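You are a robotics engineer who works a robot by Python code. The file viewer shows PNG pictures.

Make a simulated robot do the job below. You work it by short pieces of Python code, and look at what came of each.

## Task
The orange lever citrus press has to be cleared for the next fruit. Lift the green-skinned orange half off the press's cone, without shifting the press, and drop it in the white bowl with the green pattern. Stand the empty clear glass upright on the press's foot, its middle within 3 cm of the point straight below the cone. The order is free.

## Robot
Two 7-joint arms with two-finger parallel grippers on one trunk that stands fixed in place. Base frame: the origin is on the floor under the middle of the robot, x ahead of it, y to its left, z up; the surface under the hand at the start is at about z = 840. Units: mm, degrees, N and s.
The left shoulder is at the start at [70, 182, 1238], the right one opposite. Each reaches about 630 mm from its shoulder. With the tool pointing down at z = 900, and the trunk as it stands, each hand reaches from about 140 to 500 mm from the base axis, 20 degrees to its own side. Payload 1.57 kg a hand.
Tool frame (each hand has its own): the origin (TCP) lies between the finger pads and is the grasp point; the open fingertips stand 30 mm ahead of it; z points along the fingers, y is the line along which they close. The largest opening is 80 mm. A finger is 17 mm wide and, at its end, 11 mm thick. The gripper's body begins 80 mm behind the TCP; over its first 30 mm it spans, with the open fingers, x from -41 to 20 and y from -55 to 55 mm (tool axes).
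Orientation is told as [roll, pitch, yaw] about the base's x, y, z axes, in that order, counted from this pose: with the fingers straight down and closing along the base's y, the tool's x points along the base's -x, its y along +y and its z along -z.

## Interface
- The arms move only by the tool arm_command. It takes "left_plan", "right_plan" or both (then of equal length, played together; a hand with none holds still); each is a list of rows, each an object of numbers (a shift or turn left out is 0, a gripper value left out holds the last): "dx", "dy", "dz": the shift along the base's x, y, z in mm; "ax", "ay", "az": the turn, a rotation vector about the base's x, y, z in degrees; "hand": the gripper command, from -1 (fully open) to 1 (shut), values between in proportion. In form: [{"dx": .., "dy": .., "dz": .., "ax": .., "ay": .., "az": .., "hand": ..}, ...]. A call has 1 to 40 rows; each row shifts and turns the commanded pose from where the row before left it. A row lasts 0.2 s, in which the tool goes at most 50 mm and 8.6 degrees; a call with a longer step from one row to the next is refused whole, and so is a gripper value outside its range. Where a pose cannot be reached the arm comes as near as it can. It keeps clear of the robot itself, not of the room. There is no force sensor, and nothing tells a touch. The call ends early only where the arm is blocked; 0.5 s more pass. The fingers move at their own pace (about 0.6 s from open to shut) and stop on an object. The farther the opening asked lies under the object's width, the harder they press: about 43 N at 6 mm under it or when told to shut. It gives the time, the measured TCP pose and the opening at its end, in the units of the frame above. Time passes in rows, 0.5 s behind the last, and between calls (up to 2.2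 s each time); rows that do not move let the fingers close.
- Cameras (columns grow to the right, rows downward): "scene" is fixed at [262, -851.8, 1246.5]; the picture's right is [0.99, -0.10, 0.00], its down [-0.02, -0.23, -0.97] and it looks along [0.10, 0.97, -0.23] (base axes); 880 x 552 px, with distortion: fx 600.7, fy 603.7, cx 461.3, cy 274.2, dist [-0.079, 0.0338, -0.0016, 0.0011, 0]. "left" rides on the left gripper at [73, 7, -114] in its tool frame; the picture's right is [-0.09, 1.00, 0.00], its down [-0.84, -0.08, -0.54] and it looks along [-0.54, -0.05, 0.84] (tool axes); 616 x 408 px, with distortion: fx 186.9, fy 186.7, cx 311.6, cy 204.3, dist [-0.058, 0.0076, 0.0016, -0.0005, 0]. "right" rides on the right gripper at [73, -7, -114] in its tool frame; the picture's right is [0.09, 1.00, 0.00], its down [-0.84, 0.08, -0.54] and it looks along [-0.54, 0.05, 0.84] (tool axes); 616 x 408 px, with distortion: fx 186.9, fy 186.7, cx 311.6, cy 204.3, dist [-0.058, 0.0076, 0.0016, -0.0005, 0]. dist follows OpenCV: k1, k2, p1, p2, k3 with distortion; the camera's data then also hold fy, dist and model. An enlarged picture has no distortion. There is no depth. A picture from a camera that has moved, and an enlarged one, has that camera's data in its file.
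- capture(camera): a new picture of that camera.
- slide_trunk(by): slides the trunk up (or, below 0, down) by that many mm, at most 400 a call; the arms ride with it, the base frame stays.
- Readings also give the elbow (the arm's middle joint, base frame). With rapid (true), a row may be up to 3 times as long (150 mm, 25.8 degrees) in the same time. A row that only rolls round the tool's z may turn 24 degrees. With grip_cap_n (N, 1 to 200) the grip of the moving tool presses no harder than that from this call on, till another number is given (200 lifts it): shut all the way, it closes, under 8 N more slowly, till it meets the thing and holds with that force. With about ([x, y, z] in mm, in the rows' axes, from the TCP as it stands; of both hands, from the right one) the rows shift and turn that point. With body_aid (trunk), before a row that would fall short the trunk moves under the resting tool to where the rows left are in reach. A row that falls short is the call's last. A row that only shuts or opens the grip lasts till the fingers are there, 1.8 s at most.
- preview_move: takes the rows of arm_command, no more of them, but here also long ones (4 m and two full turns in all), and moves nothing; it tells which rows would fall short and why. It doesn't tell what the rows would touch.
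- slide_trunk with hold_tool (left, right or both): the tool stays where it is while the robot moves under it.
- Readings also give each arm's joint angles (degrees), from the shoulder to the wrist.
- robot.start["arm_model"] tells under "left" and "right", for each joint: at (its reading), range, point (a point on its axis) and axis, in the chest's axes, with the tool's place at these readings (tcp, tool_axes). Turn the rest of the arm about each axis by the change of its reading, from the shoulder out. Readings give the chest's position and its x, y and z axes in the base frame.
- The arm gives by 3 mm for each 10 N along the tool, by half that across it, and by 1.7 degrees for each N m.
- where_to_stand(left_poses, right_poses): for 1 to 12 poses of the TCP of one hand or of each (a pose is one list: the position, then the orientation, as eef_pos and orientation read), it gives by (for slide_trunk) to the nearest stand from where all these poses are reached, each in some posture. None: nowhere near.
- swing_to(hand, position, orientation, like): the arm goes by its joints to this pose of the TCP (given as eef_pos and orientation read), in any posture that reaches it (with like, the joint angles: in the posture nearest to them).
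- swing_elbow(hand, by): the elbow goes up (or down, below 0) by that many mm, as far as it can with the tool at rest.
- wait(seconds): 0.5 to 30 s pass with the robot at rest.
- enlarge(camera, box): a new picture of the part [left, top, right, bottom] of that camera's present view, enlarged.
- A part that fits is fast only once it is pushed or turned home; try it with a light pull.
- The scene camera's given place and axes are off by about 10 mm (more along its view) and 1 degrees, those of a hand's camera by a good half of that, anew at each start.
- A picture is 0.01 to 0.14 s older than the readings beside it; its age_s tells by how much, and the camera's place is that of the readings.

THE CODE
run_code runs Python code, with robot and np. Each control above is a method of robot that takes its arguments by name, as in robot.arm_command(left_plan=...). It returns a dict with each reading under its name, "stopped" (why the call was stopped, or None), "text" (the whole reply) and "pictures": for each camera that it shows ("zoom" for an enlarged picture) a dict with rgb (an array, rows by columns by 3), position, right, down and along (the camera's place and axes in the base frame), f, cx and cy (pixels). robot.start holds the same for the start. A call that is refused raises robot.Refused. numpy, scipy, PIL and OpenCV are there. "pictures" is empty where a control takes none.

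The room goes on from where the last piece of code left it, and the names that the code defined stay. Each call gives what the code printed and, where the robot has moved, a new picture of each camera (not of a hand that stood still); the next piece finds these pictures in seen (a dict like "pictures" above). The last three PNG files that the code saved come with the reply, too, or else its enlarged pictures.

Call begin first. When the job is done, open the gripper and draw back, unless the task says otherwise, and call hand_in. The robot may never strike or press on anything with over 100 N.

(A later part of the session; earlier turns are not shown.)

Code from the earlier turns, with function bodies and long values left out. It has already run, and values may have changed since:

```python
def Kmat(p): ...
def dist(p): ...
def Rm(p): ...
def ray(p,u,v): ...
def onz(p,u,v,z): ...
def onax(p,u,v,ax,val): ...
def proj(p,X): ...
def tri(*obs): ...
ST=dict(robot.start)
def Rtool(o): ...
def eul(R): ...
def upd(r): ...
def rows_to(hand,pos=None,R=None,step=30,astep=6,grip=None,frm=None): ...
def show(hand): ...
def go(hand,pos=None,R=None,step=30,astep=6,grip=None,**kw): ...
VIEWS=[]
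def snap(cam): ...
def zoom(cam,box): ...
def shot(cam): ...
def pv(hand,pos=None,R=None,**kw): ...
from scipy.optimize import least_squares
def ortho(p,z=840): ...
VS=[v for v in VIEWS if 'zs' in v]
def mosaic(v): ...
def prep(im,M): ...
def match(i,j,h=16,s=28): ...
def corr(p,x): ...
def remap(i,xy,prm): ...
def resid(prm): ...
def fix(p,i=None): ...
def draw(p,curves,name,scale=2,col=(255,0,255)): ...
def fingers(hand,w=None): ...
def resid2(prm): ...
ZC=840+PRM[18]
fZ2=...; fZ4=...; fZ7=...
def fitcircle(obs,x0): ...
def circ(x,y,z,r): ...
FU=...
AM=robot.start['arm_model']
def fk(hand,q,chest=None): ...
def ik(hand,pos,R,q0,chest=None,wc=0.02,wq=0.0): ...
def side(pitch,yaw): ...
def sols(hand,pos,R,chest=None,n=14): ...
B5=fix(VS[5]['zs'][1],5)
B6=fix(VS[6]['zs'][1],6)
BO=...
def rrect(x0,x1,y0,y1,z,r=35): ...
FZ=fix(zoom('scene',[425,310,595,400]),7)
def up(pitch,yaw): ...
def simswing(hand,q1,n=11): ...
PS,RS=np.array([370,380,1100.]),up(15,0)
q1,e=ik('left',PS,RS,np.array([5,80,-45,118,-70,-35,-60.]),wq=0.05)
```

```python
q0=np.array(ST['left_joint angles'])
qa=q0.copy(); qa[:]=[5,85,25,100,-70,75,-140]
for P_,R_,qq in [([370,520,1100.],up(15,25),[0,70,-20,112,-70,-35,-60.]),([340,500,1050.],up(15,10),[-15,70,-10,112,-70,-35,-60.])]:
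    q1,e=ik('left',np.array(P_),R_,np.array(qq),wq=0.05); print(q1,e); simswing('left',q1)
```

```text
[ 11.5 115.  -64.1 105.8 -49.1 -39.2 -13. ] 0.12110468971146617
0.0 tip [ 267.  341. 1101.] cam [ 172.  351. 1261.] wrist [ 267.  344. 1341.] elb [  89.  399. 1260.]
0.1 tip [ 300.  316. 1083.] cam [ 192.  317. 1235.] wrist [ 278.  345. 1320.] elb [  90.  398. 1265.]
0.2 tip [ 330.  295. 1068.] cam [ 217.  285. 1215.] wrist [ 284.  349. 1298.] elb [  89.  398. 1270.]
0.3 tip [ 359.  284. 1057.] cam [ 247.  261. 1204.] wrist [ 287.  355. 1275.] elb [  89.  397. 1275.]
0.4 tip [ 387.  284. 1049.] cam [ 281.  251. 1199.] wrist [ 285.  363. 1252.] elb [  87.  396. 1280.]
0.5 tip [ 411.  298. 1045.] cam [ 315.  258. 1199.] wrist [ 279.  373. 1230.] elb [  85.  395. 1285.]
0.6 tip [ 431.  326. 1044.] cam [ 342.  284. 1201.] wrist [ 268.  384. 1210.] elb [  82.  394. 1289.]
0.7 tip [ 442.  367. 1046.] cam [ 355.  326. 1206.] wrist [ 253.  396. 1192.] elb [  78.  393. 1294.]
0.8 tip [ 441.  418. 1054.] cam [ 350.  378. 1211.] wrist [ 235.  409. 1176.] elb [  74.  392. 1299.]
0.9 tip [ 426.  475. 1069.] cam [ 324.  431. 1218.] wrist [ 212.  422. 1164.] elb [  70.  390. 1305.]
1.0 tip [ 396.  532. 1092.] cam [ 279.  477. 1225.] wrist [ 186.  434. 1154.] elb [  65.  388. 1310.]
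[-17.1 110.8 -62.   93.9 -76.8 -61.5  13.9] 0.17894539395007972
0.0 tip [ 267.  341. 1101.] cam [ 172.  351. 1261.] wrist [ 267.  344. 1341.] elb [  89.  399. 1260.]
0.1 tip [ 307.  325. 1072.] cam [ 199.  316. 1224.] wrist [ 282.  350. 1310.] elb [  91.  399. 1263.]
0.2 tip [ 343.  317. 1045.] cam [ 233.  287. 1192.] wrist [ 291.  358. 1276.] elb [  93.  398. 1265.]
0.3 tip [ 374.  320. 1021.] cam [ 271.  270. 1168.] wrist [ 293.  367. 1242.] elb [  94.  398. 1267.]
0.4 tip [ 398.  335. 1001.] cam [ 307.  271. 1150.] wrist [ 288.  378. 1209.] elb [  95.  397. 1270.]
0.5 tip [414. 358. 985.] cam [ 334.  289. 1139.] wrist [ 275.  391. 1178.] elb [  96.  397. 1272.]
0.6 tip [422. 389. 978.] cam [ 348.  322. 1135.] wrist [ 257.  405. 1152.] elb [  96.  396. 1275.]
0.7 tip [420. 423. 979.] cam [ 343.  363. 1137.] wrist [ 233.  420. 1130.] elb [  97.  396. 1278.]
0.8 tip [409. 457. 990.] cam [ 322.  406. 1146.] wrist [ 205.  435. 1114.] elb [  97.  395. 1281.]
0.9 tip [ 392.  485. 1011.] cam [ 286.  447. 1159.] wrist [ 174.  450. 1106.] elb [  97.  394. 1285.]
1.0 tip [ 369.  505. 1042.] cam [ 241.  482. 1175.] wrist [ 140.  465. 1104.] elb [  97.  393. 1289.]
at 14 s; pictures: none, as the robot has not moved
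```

```python
def handpts(hand,q,chest=None):
    p,R,pts=fk(hand,q,chest)
    loc=np.array([[0,52,30],[0,-52,30],[0,55,-80],[0,-55,-80],[-41,0,-90],[105,0,-135],[0,0,-150]])
    return np.vstack([loc@R.T+p,pts[5],pts[3]])
qe,e=ik('left',np.array([380,470,1080.]),up(15,10),np.array([5,85,-45,112,-70,-35,-50.]),wq=0.05); print(qe,e)
rg=np.array(AM['left']['range'])
def path(v):
    W=[q0,v[:7],v[7:],qe]; return [W[k]+(W[k+1]-W[k])*s for k in range(3) for s in np.linspace(0,1,6)[1:]]
def cost(v):
    r=[];Q=path(v)
    for q in Q:
        P=handpts('left',q)
        r+=list(np.maximum(0,200-np.linalg.norm(P[:,:2]-[460,179],axis=1)))+list(np.maximum(0,1040-P[:8,2]))+list(np.maximum(0,P[:,0]-450))+list(np.maximum(0,300-P[:,1]))
    W=np.array([q0,v[:7],v[7:],qe]); r+=list(np.diff(W,axis=0).ravel()*0.1)
    return np.array(r)
v0=np.r_[q0+(qe-q0)/3,q0+(qe-q0)*2/3]
s=least_squares(cost,v0,bounds=(np.tile(rg[:,0]+6,2),np.tile(rg[:,1]-6,2)),max_nfev=30)
WL=[s.x[:7],s.x[7:],qe]; print(np.array(WL))
for q in path(s.x):
    p,R,pts=fk('left',q);P=handpts('left',q); print(np.round(p),'dir',R[:,2],'clear',round(np.linalg.norm(P[:,:2]-[460,179],axis=1).min()),'zmin',round(P[:,2].min()),'wrist',np.round(pts[5]))
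```

```text
[  9.4 111.8 -65.7 104.2 -73.1 -41.4   0.5] 0.1526778665918481
[[  15.6  108.5  -15.7   93.5  -85.6   76.1 -111.5]
 [  23.2  112.1  -43.6   99.2  -72.7   20.9  -58.1]
 [   9.4  111.8  -65.7  104.2  -73.1  -41.4    0.5]]
[ 285.  354. 1124.] dir [ 0.  0. -1.] clear 206 zmin 1094 wrist [ 276.  354. 1334.]
[ 301.  373. 1117.] dir [ 0.1  0.  -1. ] clear 200 zmin 1087 wrist [ 281.  366. 1326.]
[ 313.  399. 1112.] dir [ 0.1  0.1 -1. ] clear 211 zmin 1081 wrist [ 283.  381. 1319.]
[ 321.  430. 1109.] dir [ 0.2  0.1 -1. ] clear 234 zmin 1077 wrist [ 281.  399. 1313.]
[ 323.  467. 1110.] dir [ 0.2  0.2 -0.9] clear 260 zmin 1075 wrist [ 275.  418. 1308.]
[ 344.  461. 1101.] dir [ 0.3  0.2 -0.9] clear 237 zmin 1058 wrist [ 271.  421. 1294.]
[ 362.  455. 1096.] dir [ 0.5  0.2 -0.9] clear 217 zmin 1046 wrist [ 267.  424. 1281.]
[ 379.  451. 1094.] dir [ 0.6  0.1 -0.8] clear 205 zmin 1040 wrist [ 261.  427. 1267.]
[ 392.  450. 1096.] dir [ 0.7  0.1 -0.7] clear 201 zmin 1040 wrist [ 254.  430. 1253.]
[ 402.  452. 1100.] dir [ 0.7  0.1 -0.7] clear 208 zmin 1047 wrist [ 246.  433. 1240.]
[ 406.  456. 1091.] dir [ 0.8  0.1 -0.6] clear 221 zmin 1042 wrist [ 238.  434. 1215.]
[ 406.  459. 1084.] dir [ 0.8  0.1 -0.5] clear 241 zmin 1042 wrist [ 228.  435. 1192.]
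[ 402.  463. 1079.] dir [ 0.9  0.1 -0.4] clear 242 zmin 1048 wrist [ 214.  435. 1170.]
[ 393.  466. 1078.] dir [ 0.9  0.1 -0.3] clear 244 zmin 1058 wrist [ 198.  435. 1151.]
[ 380.  470. 1080.] dir [ 1.   0.2 -0.3] clear 248 zmin 1064 wrist [ 180.  435. 1134.]
at 14 s; pictures: none, as the robot has not moved
```

```python
def swing(hand,q):
    p,R,_=fk(hand,q)
    r=upd(robot.swing_to(hand=hand,position=[float(x) for x in p],orientation=[float(x) for x in eul(R)],like=[float(x) for x in q])); show(hand)
    return np.abs(np.array(ST[hand+'_joint angles'])-q).max()
for q in WL:
    d=swing('left',q); print('dev',d)
    if d>20: break
```

```text
left [ 322.2  467.9 1109.3] [ -7.4 -17.3  69.8] w 80.0 j [  17.   108.3  -16.6   94.1  -86.    76.6 -111.1] elb [  70.4  393.5 1303.3] chest [2.8, 0.6, 1236.6] stopped None
dev 1.4060175818098486
left [ 403.3  452.  1101.9] [-44.   22.8 118.9] w 80.0 j [ 23.8 112.4 -44.5 100.1 -73.4  20.3 -56.9] elb [  57.1  392.7 1307.8] chest [1.6, 1.3, 1238.1] stopped None
dev 1.153535536660975
left [ 378.4  470.  1084.2] [   0.3   74.8 -169.6] w 80.0 j [ 11.9 112.1 -67.8 105.1 -73.1 -41.2  -0.2] elb [  65.4  392.5 1301.5] chest [1.5, 1.3, 1238.4] stopped None
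dev 2.50827056487757
at 18 s; pictures: scene, left
```

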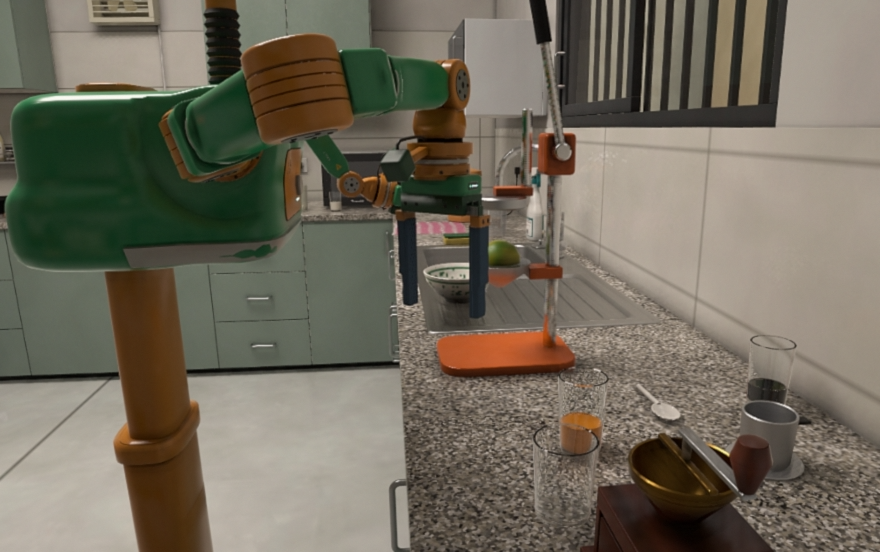

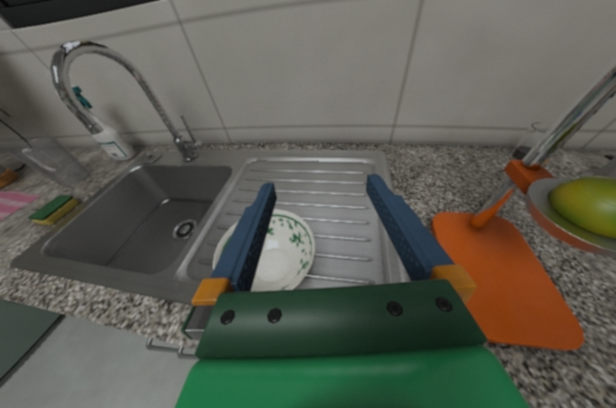

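```python
for nm,h,p,R,ch in [('pick','right',[430,-283,900],up(8,0),1150),('pre','right',[350,-283,900],up(8,0),1150),('mid','right',[370,-50,930],up(8,30),1150),('place','right',[444,173,920],up(8,45),1150),('place','right',[444,173,920],up(8,45),1100),('stage','right',[330,-330,1120],up(15,10),1236)]:
    print(nm,ch); sols(h,p,R,[2,0,ch],n=8)
```

```text
pick 1150
   [-20.  45. -10. 107. -66. -20. -73.] elbow [  36. -334.  993.] wrist [ 222. -283.  929.]
   [ 14.  70. -65. 107. 116.  50. 131.] elbow [ 102. -381. 1060.] wrist [ 222. -283.  929.]
   [-20.  44.  -9. 107. 114.  19. 106.] elbow [  35. -332.  992.] wrist [ 222. -283.  929.]
   [-12.  59. -29. 107. -68. -35. -59.] elbow [  64. -365. 1027.] wrist [ 222. -283.  929.]
   [ -17.   11.   18.  107. -115.   18.  -51.] elbow [  26. -230.  940.] wrist [ 222. -283.  929.]
   [  4.  67. -51. 107. -65. -46. -52.] elbow [  90. -378. 1050.] wrist [ 222. -283.  929.]
pre 1150
   [-40.  11.  20. 119. -76.  12. -83.] elbow [ -50. -234.  973.] wrist [ 142. -283.  929.]
   [  9.  79. -79. 119. 107.  68. 137.] elbow [  83. -394. 1088.] wrist [ 142. -283.  929.]
   [-24.  75. -42. 119. 103.  60. 134.] elbow [  56. -391. 1078.] wrist [ 142. -283.  929.]
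   [-27.  74. -39. 119. -77. -59. -46.] elbow [  53. -390. 1077.] wrist [ 142. -283.  929.]
   [ -5.  78. -64. 119. -75. -65. -44.] elbow [  74. -393. 1085.] wrist [ 142. -283.  929.]
mid 1150
   [ -27.    2.  -10.  127. -134.   27.  -48.] elbow [  -9. -189.  945.] wrist [ 190. -154.  959.]
   [ 23.  52. -79. 127. -56. -46. -85.] elbow [ 132. -341. 1011.] wrist [ 190. -154.  959.]
   [ 13.  50. -68. 127. 125.  40.  90.] elbow [ 113. -337.  999.] wrist [ 190. -154.  959.]
   [  4.  47. -57. 127. -52. -34. -97.] elbow [  93. -330.  988.] wrist [ 190. -154.  959.]
place 1150
   [ 44.  -1. -84.  71. -45. -27. -87.] elbow [ 224. -157.  995.] wrist [297.  26. 949.]
   [  13.  -21.  -32.   71. -151.   15.  -39.] elbow [135. -95. 960.] wrist [297.  26. 949.]
   [ 42.  -1. -80.  71. 135.  26.  89.] elbow [ 218. -156.  990.] wrist [297.  26. 949.]
   [ 14. -20. -32.  71.  29. -14. 142.] elbow [135. -96. 959.] wrist [297.  26. 949.]
place 1100
   [ 54.   2. -87.  83. 154.  36.  84.] elbow [ 248. -169.  973.] wrist [297.  26. 949.]
   [ 14. -22. -33.  83.  12. -27. 159.] elbow [136. -92. 912.] wrist [297.  26. 949.]
   [ 54.   2. -87.  83. -26. -36. -97.] elbow [ 247. -169.  971.] wrist [297.  26. 949.]
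stage 1236
   [-25.  20.  63. 136. -96.  67. -30.] elbow [  -4. -276. 1051.] wrist [ 130. -365. 1174.]
   [  95.  135. -112.  136.  128.   -9.  125.] elbow [ -68. -353. 1215.] wrist [ 130. -365. 1174.]
   [ 31. 128. -83. 136. -92. -39.  -2.] elbow [  11. -368. 1338.] wrist [ 130. -365. 1174.]
at 18 s; pictures: none, as the robot has not moved
```

```python
q0=np.array(ST['right_joint angles'])
qe,e=ik('right',np.array([370,-300,1110.]),up(15,5),np.array([30,100,-75,125,-80,-45,-25.]),wq=0.1); print(qe,e)
def cost(v):
    r=[];Q=path(v)
    for q in Q:
        P=handpts('right',q)
        r+=list(np.maximum(0,230-np.linalg.norm(P[:,:2]-[460,179],axis=1)))+list(np.maximum(0,1060-P[:8,2]))+list(np.maximum(0,P[:,0]-420))+list(np.maximum(0,P[:,1]+120))+list(np.maximum(0,-400-P[:,1]))+list(np.maximum(0,220-P[:7,0]))
    W=np.array([q0,v[:7],v[7:],qe]); r+=list(np.diff(W,axis=0).ravel()*0.2)
    return np.array(r)
v0=np.r_[q0+(qe-q0)/3,q0+(qe-q0)*2/3]
s=least_squares(cost,v0,bounds=(np.tile(rg[:,0]+6,2),np.tile(rg[:,1]-6,2)),max_nfev=30)
WR=[s.x[:7],s.x[7:],qe]; print(np.array(WR))
for q in path(s.x):
    p,R,pts=fk('right',q);P=handpts('right',q); print(np.round(p),'dir',R[:,2],'clear',round(np.linalg.norm(P[:,:2]-[460,179],axis=1).min()),'zmin',round(P[:,2].min()),'wrist',np.round(pts[5]),'cam',np.round(P[5]))
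print('mill knob',tri((fZ2,672,283),(fix(VS[3]['zs'][2],3),48,300)),'mill rim',tri((fZ2,458,265),(fix(VS[3]['zs'][2],3),227,268)))
```

```text
[ 24.3 115.5 -69.2 140.8 -54.5 -40.6 -37.2] 0.48964379669832814
[[  98.2   89.1  -74.4  123.3  -77.5   53.7 -126.2]
 [  57.8  108.   -76.2  138.   -64.8   10.   -80.8]
 [  24.3  115.5  -69.2  140.8  -54.5  -40.6  -37.2]]
[ 332. -185. 1092.] dir [ 0.1  0.2 -1. ] clear 353 zmin 1059 wrist [ 306. -221. 1297.] cam [ 232. -269. 1203.]
[ 351. -178. 1111.] dir [ 0.3  0.3 -0.9] clear 326 zmin 1074 wrist [ 298. -243. 1303.] cam [ 225. -256. 1197.]
[ 370. -179. 1137.] dir [ 0.4  0.4 -0.8] clear 312 zmin 1094 wrist [ 287. -266. 1309.] cam [ 223. -242. 1199.]
[ 387. -189. 1168.] dir [ 0.5  0.5 -0.7] clear 315 zmin 1121 wrist [ 273. -287. 1315.] cam [ 226. -230. 1209.]
[ 399. -205. 1204.] dir [ 0.7  0.5 -0.6] clear 333 zmin 1153 wrist [ 257. -306. 1321.] cam [ 230. -223. 1226.]
[ 392. -197. 1179.] dir [ 0.7  0.5 -0.5] clear 332 zmin 1122 wrist [ 254. -309. 1291.] cam [ 226. -205. 1220.]
[ 383. -192. 1158.] dir [ 0.6  0.6 -0.5] clear 336 zmin 1098 wrist [ 247. -312. 1264.] cam [ 224. -192. 1220.]
[ 373. -190. 1139.] dir [ 0.7  0.6 -0.5] clear 347 zmin 1080 wrist [ 236. -313. 1239.] cam [ 225. -186. 1224.]
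[ 363. -193. 1122.] dir [ 0.7  0.6 -0.5] clear 362 zmin 1068 wrist [ 222. -314. 1219.] cam [ 229. -186. 1228.]
[ 353. -198. 1107.] dir [ 0.7  0.6 -0.4] clear 364 zmin 1060 wrist [ 205. -314. 1202.] cam [ 236. -192. 1232.]
[ 361. -212. 1109.] dir [ 0.8  0.5 -0.4] clear 364 zmin 1069 wrist [ 198. -315. 1192.] cam [ 252. -208. 1240.]
[ 368. -230. 1110.] dir [ 0.8  0.4 -0.4] clear 370 zmin 1078 wrist [ 191. -316. 1184.] cam [ 263. -229. 1246.]
[ 371. -251. 1110.] dir [ 0.9  0.3 -0.3] clear 384 zmin 1086 wrist [ 183. -317. 1176.] cam [ 270. -254. 1248.]
[ 372. -275. 1110.] dir [ 0.9  0.2 -0.3] clear 404 zmin 1094 wrist [ 176. -318. 1170.] cam [ 272. -282. 1248.]
[ 370. -300. 1110.] dir [ 1.   0.1 -0.3] clear 430 zmin 1093 wrist [ 168. -318. 1164.] cam [ 267. -309. 1246.]
mill knob (array([ 496.6, -504.9, 1040. ]), [2.8, 2.8]) mill rim (array([ 500.4, -370.9,  975.4]), [0.0, 0.0])
at 18 s; pictures: none, as the robot has not moved
```

```python
for q in WR:
    d=swing('right',q); print('dev',d)
    if d>20: break
pv('left',[340,330,1050],up(5,-12))
```

```text
right [ 399.4 -204.1 1204.8] [ 49.6 -30.3 -31.4] w 79.9 j [ 103.    89.9  -78.9  123.9  -77.    53.7 -126.3] elb [  89.4 -400.7 1245.8] chest [0.6, 0.2, 1238.5] stopped None
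dev 4.790299339725948
right [ 352.6 -199.1 1107.8] [ 55.4  37.5 -75. ] w 79.9 j [ 67.2 108.  -86.7 137.9 -68.3  10.9 -80.3] elb [  28.7 -398.7 1263. ] chest [2.0, 1.2, 1247.0] stopped None
dev 10.517067152927183
right [ 370.7 -300.8 1117.9] [   0.   75. -175.] w 79.9 j [ 26.  115.3 -71.3 140.9 -55.4 -40.7 -37.3] elb [  44.5 -389.2 1316.5] chest [1.3, 1.1, 1248.2] stopped None
dev 2.104873201651529
every row is in reach
at 24 s; pictures: scene, right
```

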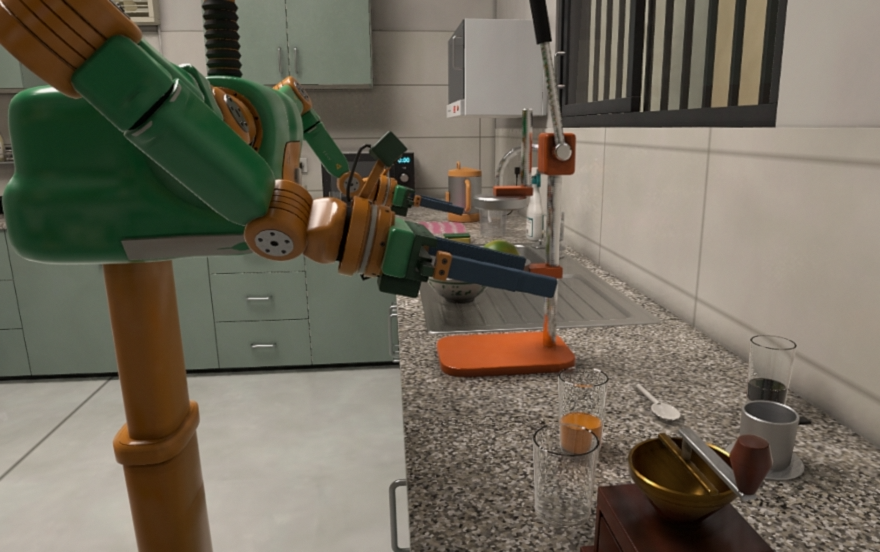

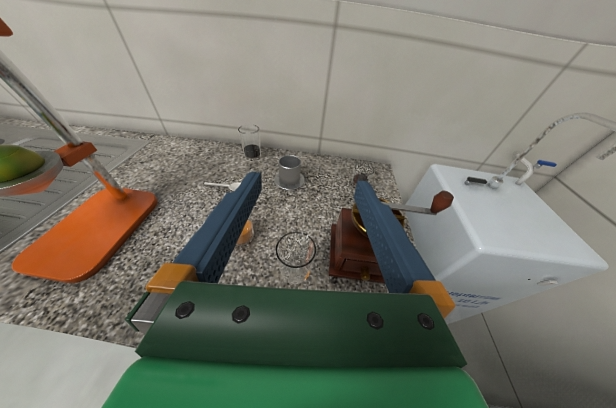

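```python
if pv('right',[320,-285,1000],up(8,0)): go('right',[320,-285,1000],up(8,0))
YO=-10; RO=up(3,YO); dO=np.array([np.cos(np.radians(YO)),np.sin(np.radians(YO)),0])
CO=np.array([FU[0],FU[1],0])
if pv('left',[340,330,1050],RO): go('left',[340,330,1050],RO)
pre=CO-110*dO+[0,0,1042]; print(pre)
if pv('left',pre,RO): go('left',pre,RO,step=20)
def looko(n=''):
    snap('left'); a=fix(zoom('left',[220,120,420,270])); b=fix(zoom('scene',[420,205,560,300]),7)
    cur=[circ(*FU),circ(FU[0],FU[1],1020,36.5)]+fingers('left')
    draw(a,cur,'a.png');draw(b,cur,'b.png'); return a,b
La,Lb=looko()
```

```text
every row is in reach
right [ 320.1 -284.3 1001.7] [   1.1   82.1 -178.7] w 79.9 j [ 14.8  84.  -94.  123.8 -77.6 -75.8 -41.3] elb [  82.3 -399.  1197.1] chest [1.2, 0.5, 1240.6] stopped None
every row is in reach
left [ 340.   329.9 1046.2] [ -0.1  87.1 169.8] w 80.0 j [  7.4  97.7 -79.8 113.5 -93.3 -67.9 -13.7] elb [  72.1  400.5 1250.8] chest [1.0, 0.1, 1240.6] stopped None
[ 341.3  198.3 1042. ]
every row is in reach
left [ 341.3  199.4 1045.1] [ -0.9  86.9 169. ] w 80.0 j [  8.   77.9 -77.8 134.5 -77.4 -67.  -57.9] elb [  83.3  392.6 1174.1] chest [1.2, -0.9, 1241.5] stopped None
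at 30 s; pictures: scene, right, left, a.png, b.png
```

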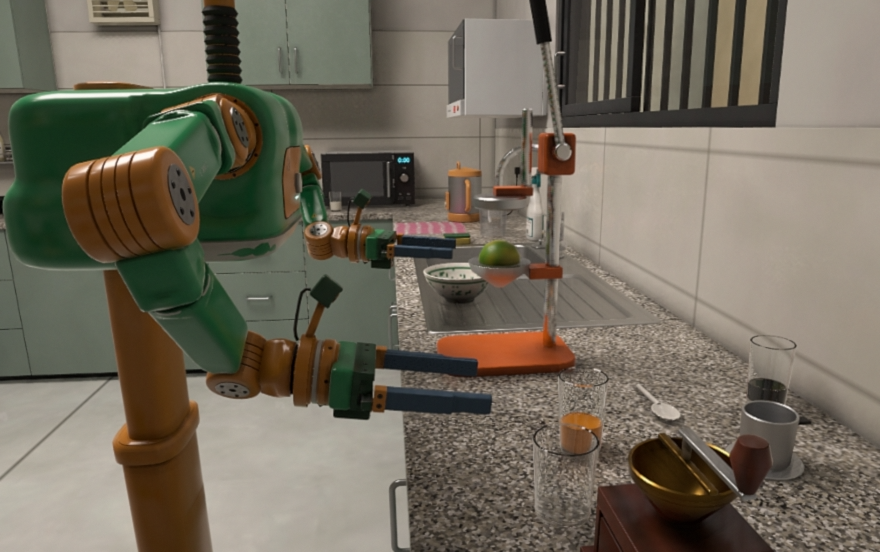

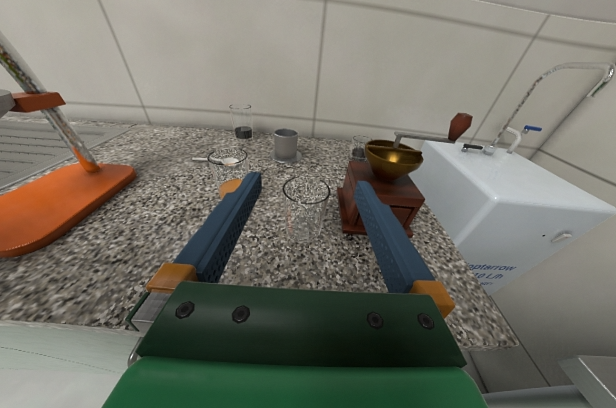

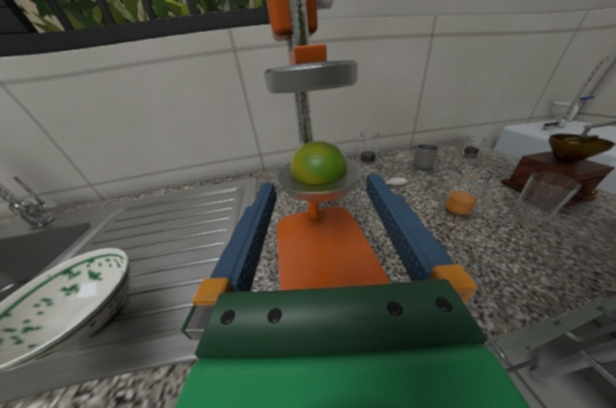

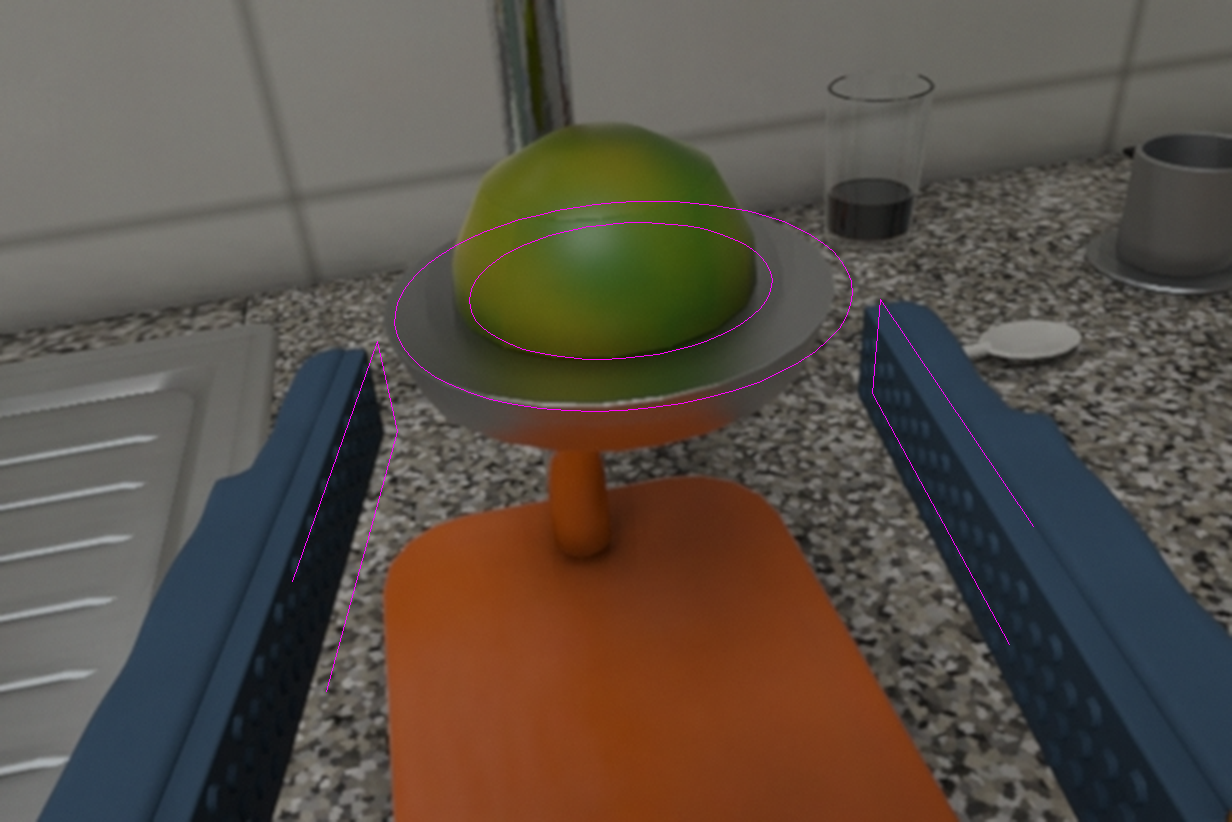

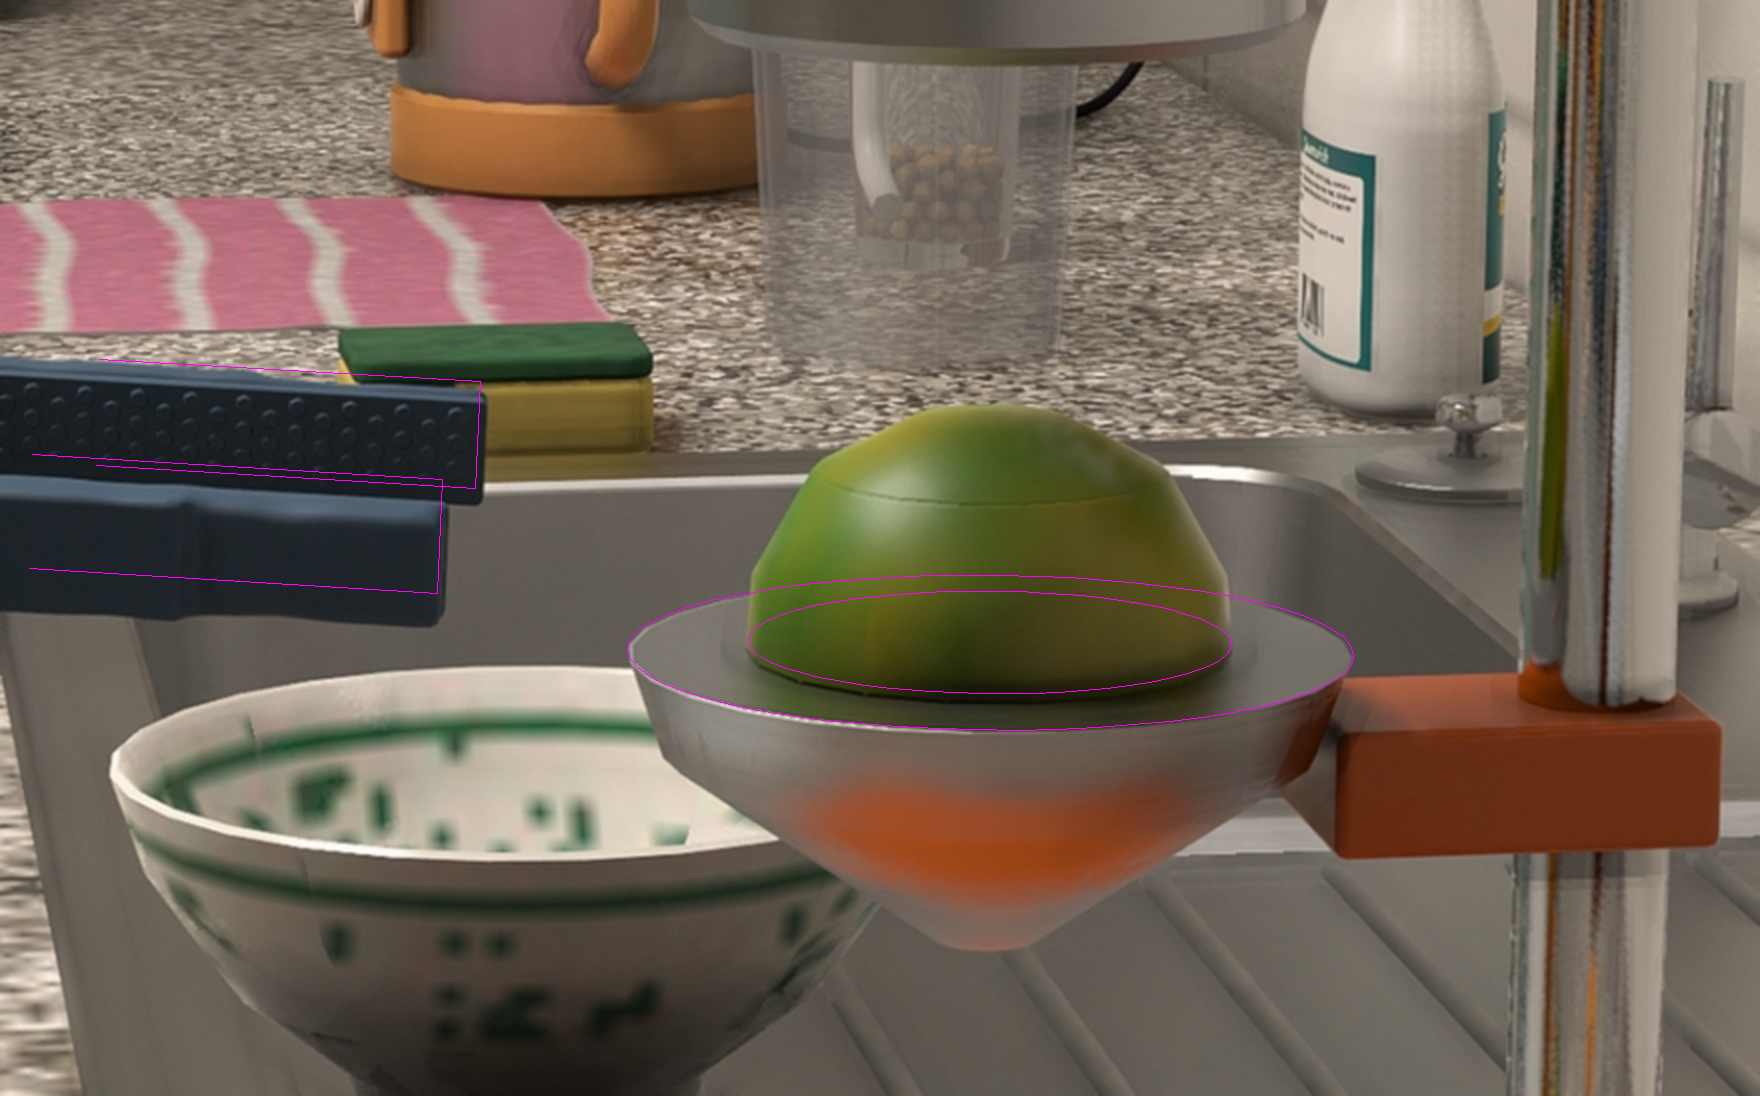

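```python
r=robot.capture(camera='left'); print(r['text']); print(r.keys())
def settle(t=0.5):
    r=upd(robot.wait(seconds=t)); return r
settle(); show('left'); show('right')
La,Lb=looko()
```

```text
taken
dict_keys(['stopped', 'text', 'taken', 'pictures'])
left [ 341.4  199.5 1045. ] [ -0.6  86.9 169.3] w 80.0 j [  8.   78.  -77.8 134.4 -77.5 -66.8 -57.7] elb [  83.3  392.7 1174.8] chest [1.3, -0.9, 1241.5] stopped None
right [ 319.5 -285.3 1002. ] [   0.8   82.  -179. ] w 79.9 j [ 14.8  84.1 -94.  123.8 -77.5 -75.8 -41.3] elb [  82.3 -399.  1197.1] chest [1.3, -0.9, 1241.5] stopped None
at 31 s; pictures: scene, a.png, b.png
```

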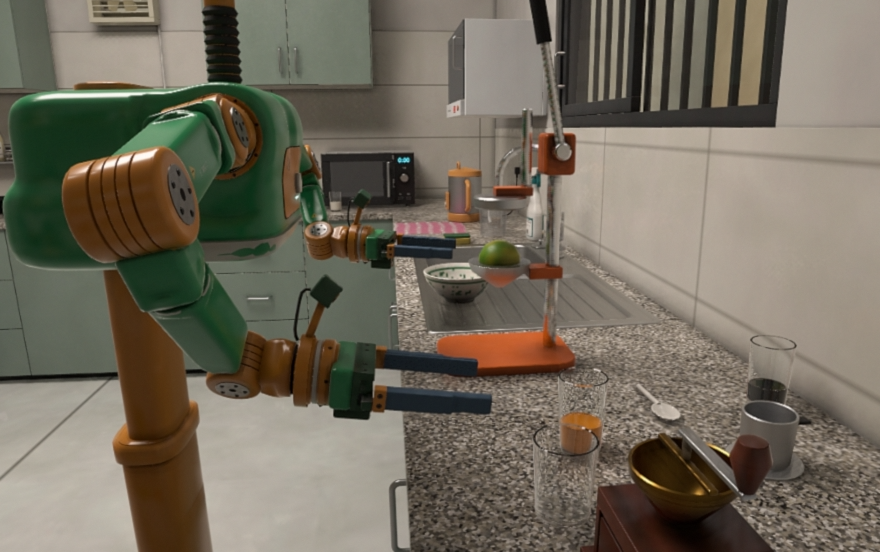

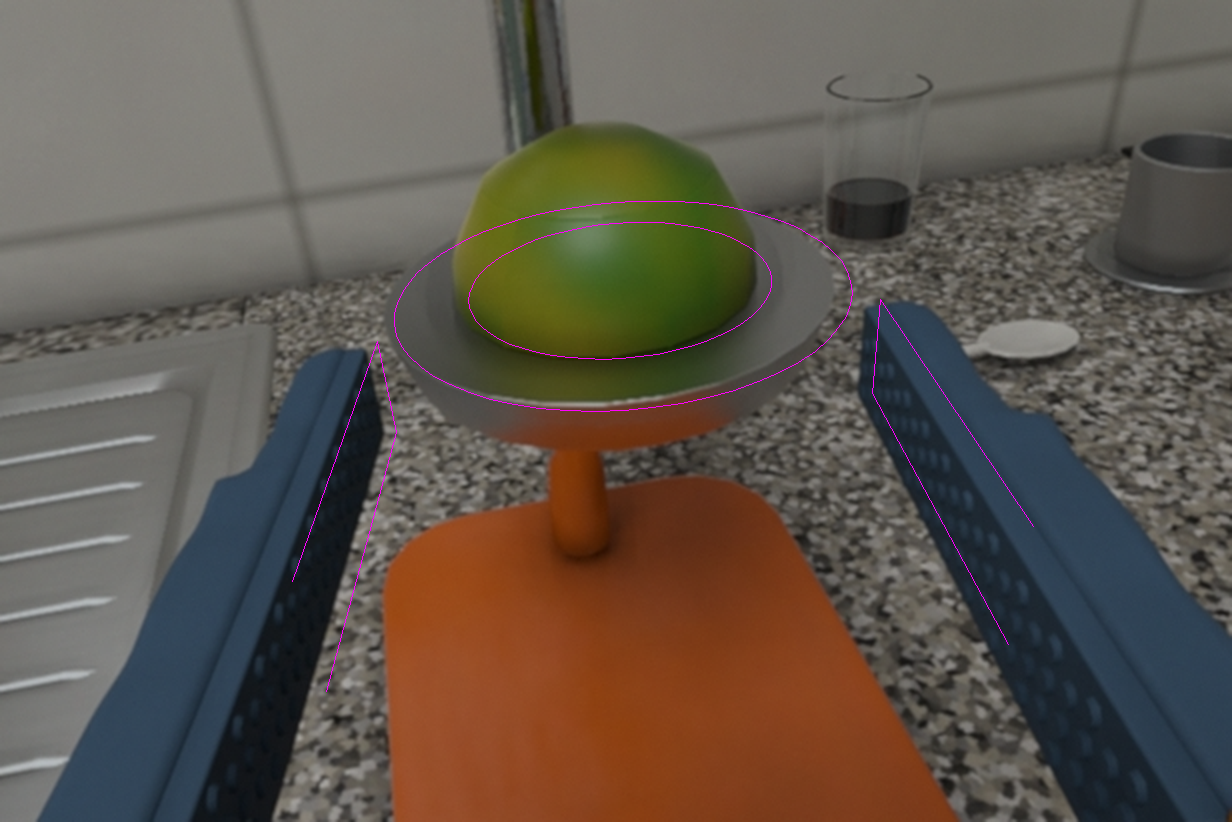

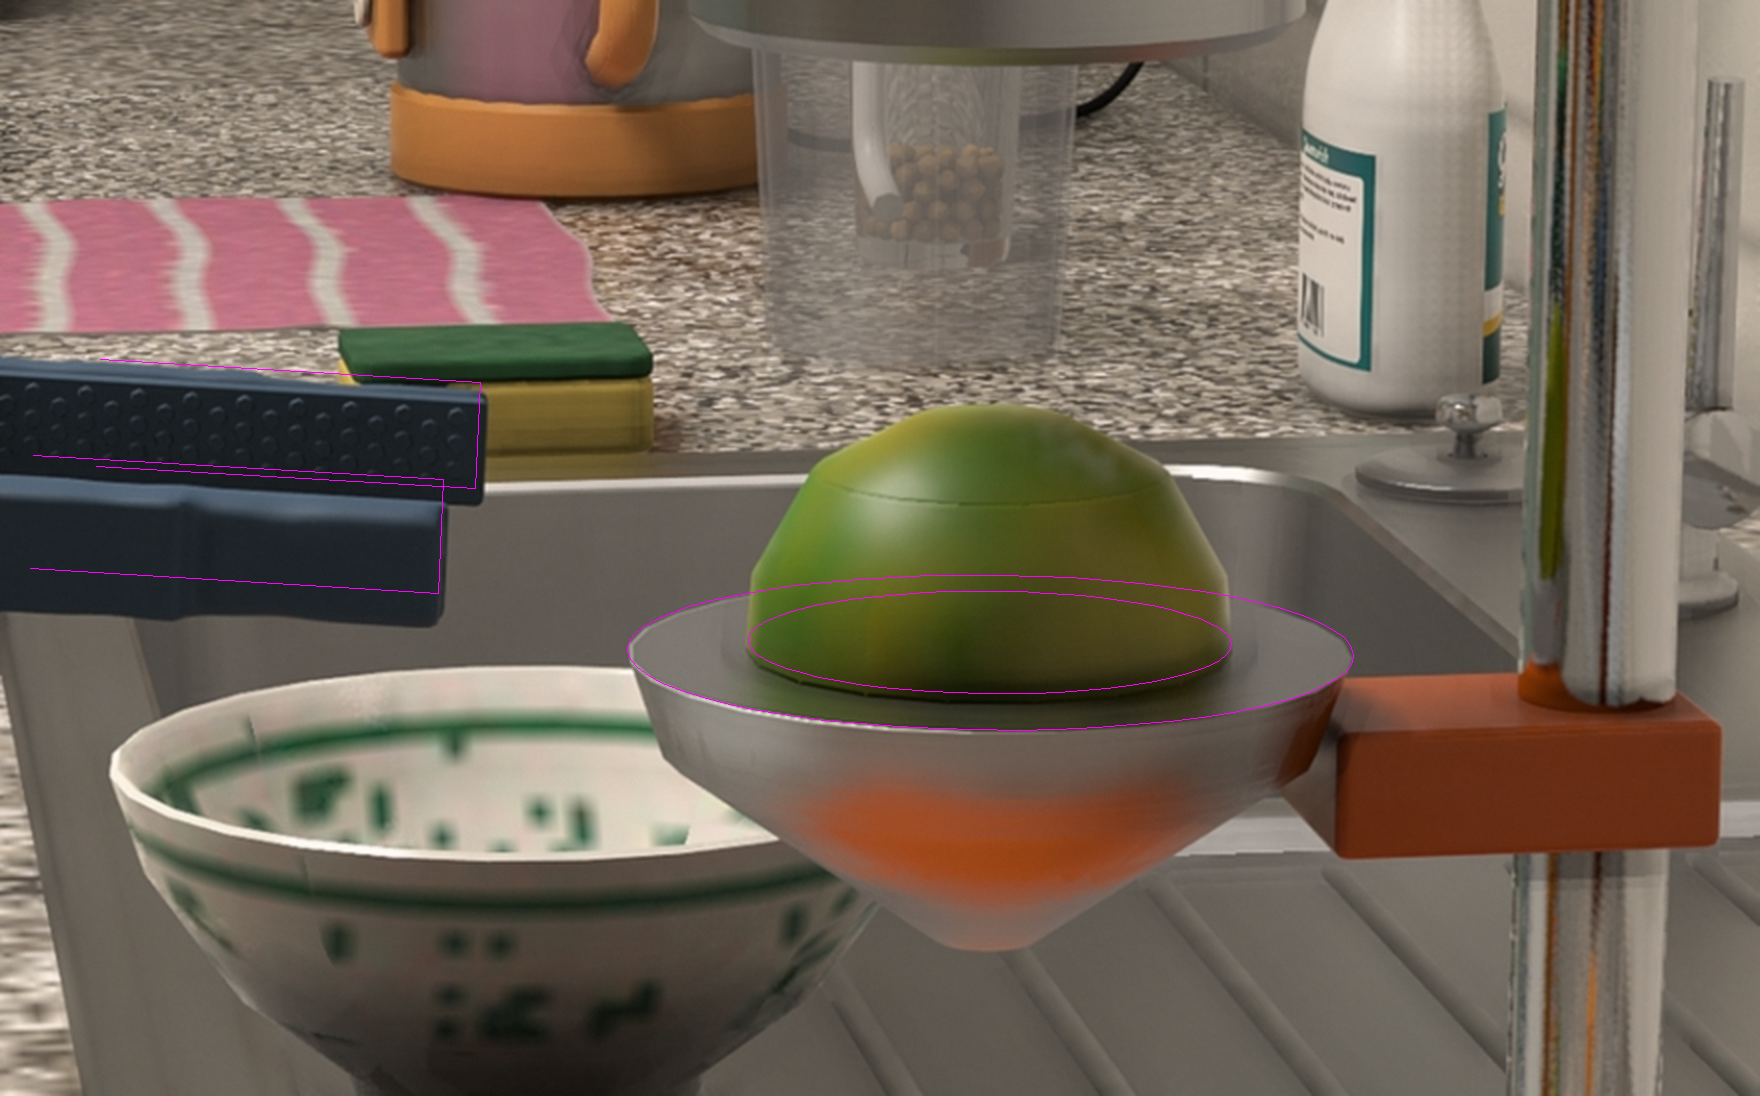

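```python
Rr=Rtool(ST['left_orientation']); pz=VIEWS[-1]
print('cam in tool',Rr.T@(pz['position']-np.array(ST['left_eef_pos'])),Rm(pz)@Rr*100)
tgt=CO-50*dO+[0,0.5,1038]
go('left',tgt,RO,step=10); settle(); show('left')
La,Lb=looko()
```

```text
cam in tool [  70.4    6.2 -112.5] [[ -9.2  99.6  -0. ]
 [-83.7  -7.8 -54.2]
 [-54.   -5.   84. ]]
left [ 403.1  189.1 1036.9] [ -0.3  86.8 169.5] w 80.0 j [ 17.1  68.7 -71.7 125.1 -65.8 -56.2 -62.1] elb [ 104.9  375.4 1146.4] chest [1.6, -0.9, 1241.5] stopped None
left [ 402.9  189.1 1036.9] [ -0.3  86.9 169.4] w 80.0 j [ 17.1  68.8 -71.7 125.1 -65.8 -56.2 -62.1] elb [ 104.9  375.4 1146.4] chest [1.6, -0.9, 1241.5] stopped None
at 33 s; pictures: scene, left, a.png, b.png
```

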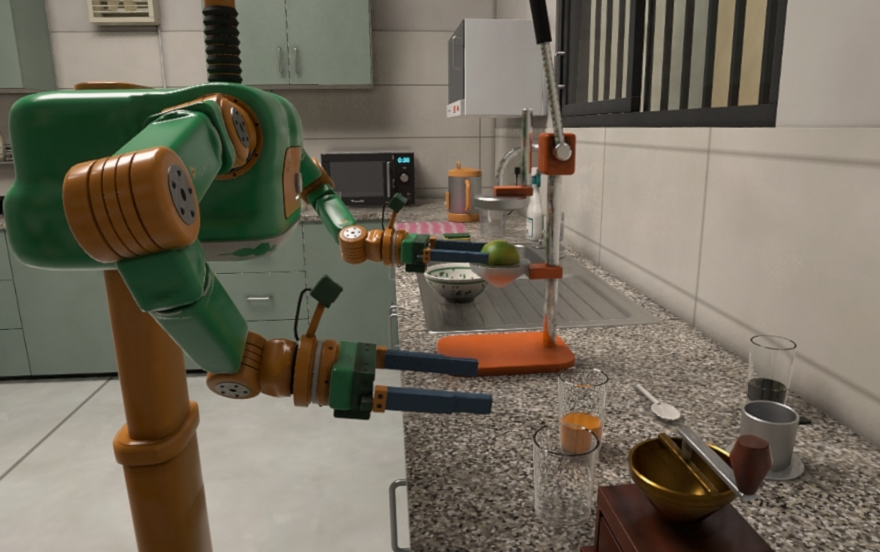

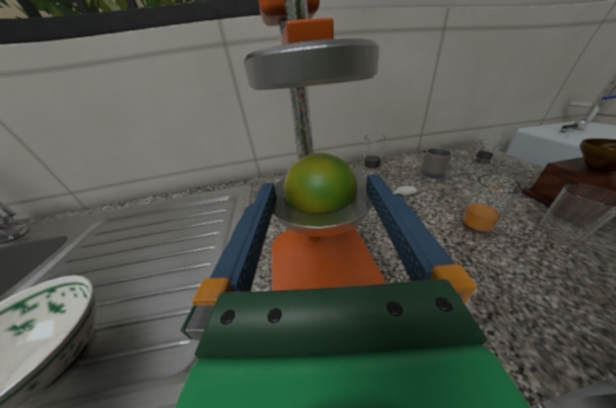

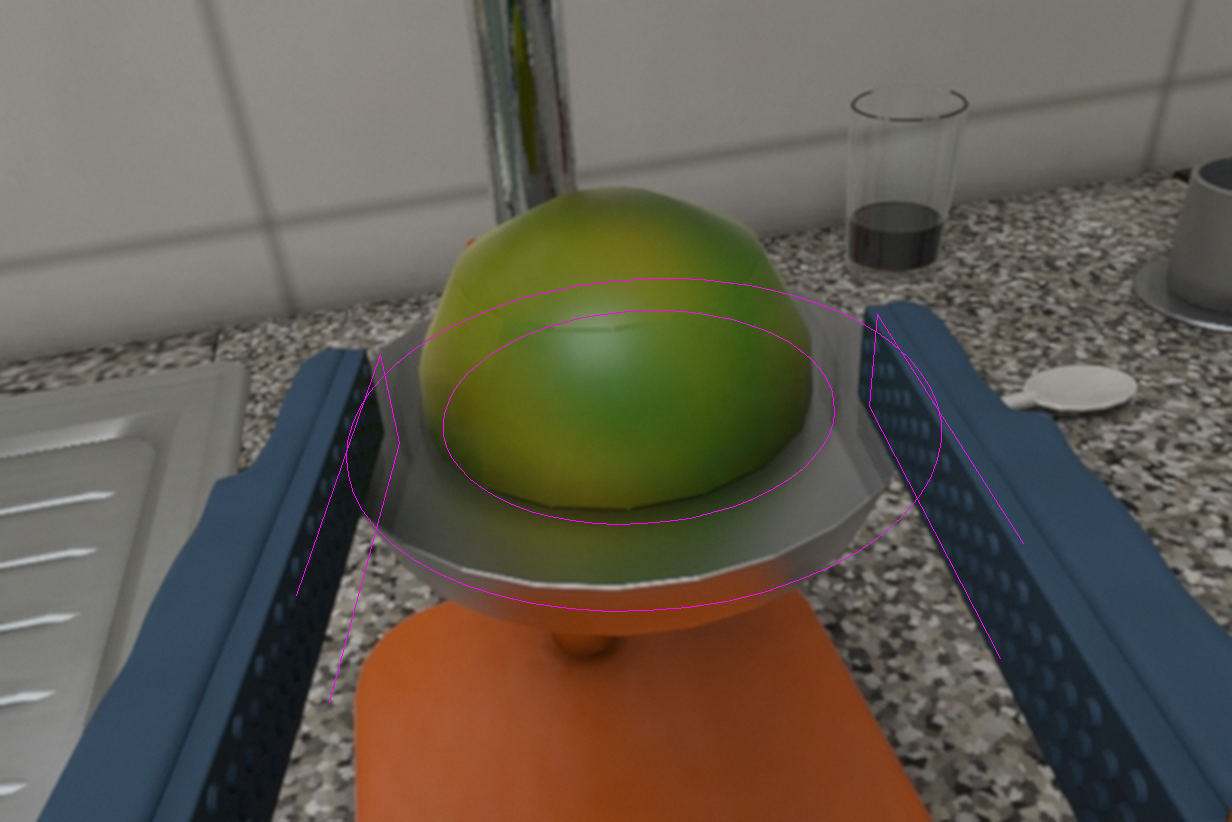

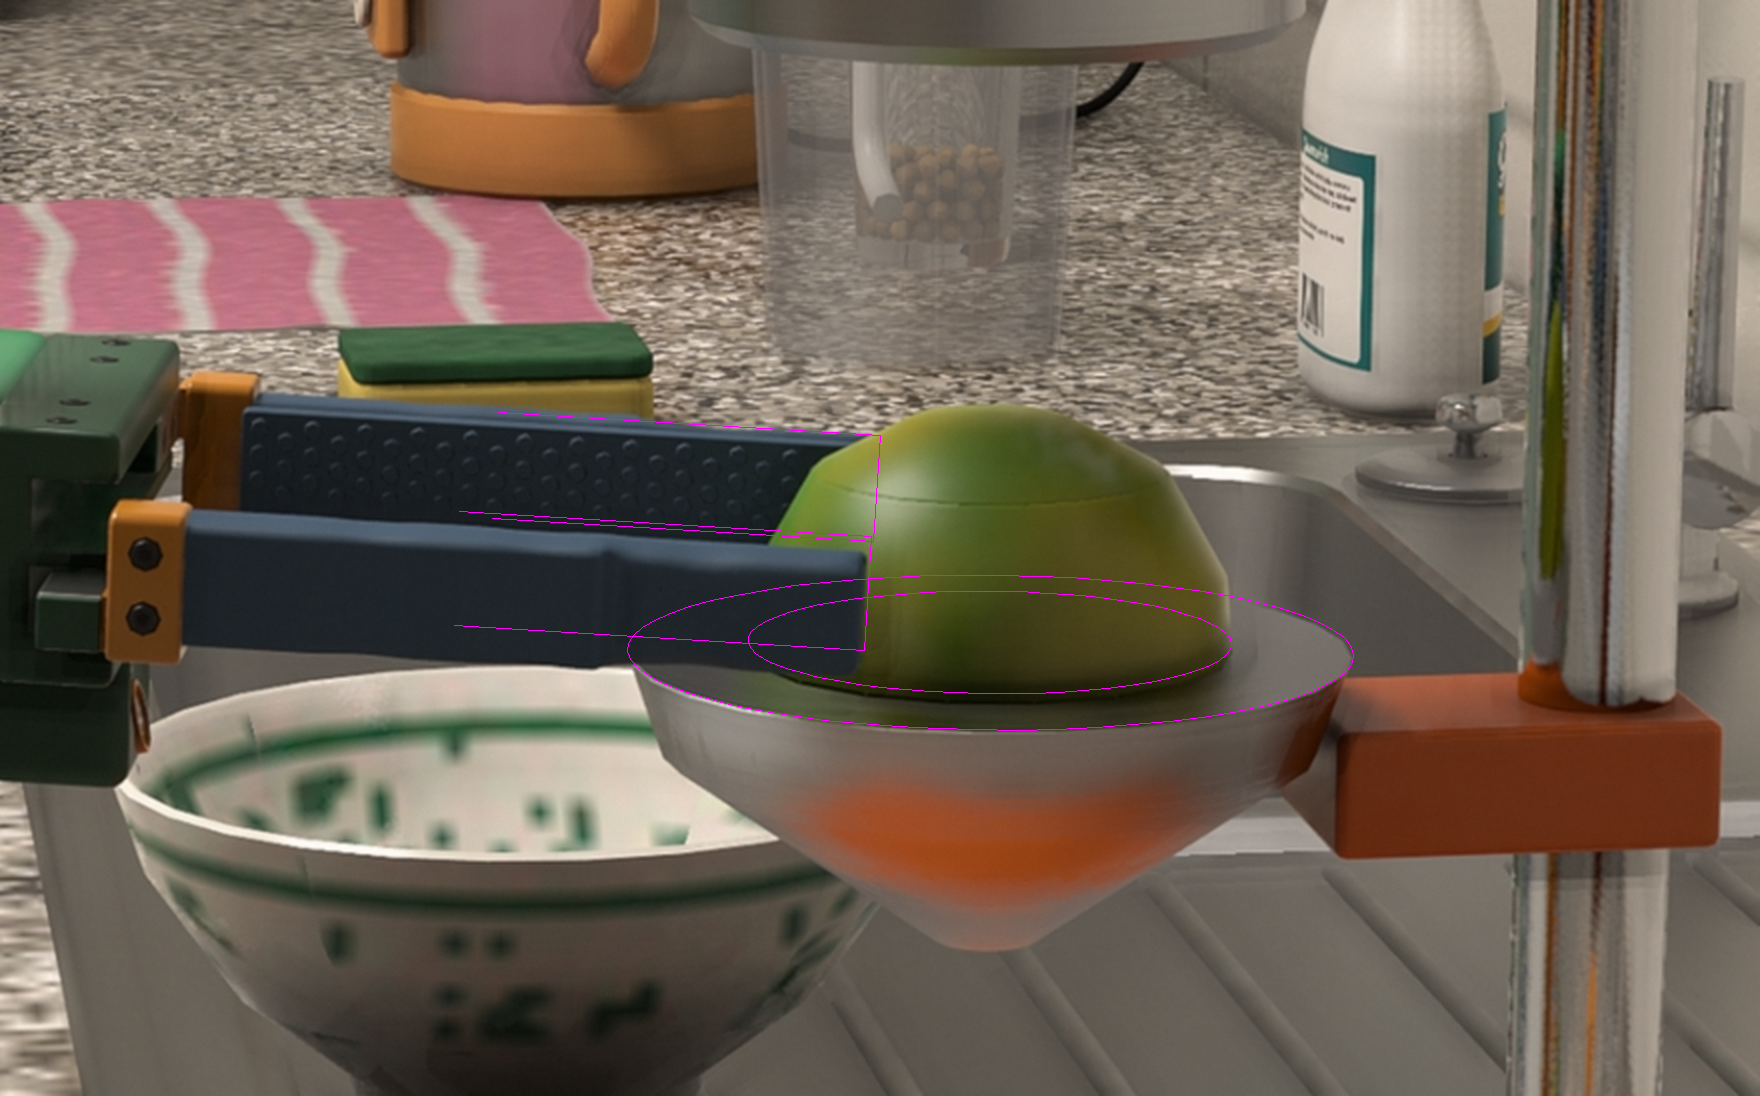

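```python
def rel(hand,d,n=1,grip=None,**kw):
    row=dict(dx=float(d[0])/n,dy=float(d[1])/n,dz=float(d[2])/n)
    if grip is not None: row['hand']=grip
    r=upd(robot.arm_command(**{hand+'_plan':[dict(row) for _ in range(n)]},**kw)); show(hand); return r
rel('left',39*dO+[0,0.7,0],6)
rel('left',[0,0,-3],2); settle(); show('left')
La,Lb=looko()
```

```text
left [ 440.1  180.  1037. ] [ -0.3  87.  169.5] w 80.0 j [ 22.9  62.4 -69.2 118.  -59.7 -50.3 -65.5] elb [ 124.7  367.6 1137.8] chest [2.0, -0.8, 1240.9] stopped None
left [ 440.1  180.6 1033.3] [ -0.5  87.1 169.3] w 80.0 j [ 22.6  62.2 -69.3 117.3 -60.5 -50.2 -64.7] elb [ 124.7  367.9 1132.6] chest [1.9, -0.8, 1240.9] stopped None
left [ 440.   180.6 1033.3] [ -0.6  87.  169.3] w 80.0 j [ 22.6  62.2 -69.3 117.3 -60.4 -50.2 -64.8] elb [ 124.7  367.9 1132.6] chest [1.9, -0.8, 1240.9] stopped None
at 36 s; pictures: scene, left, a.png, b.png
```

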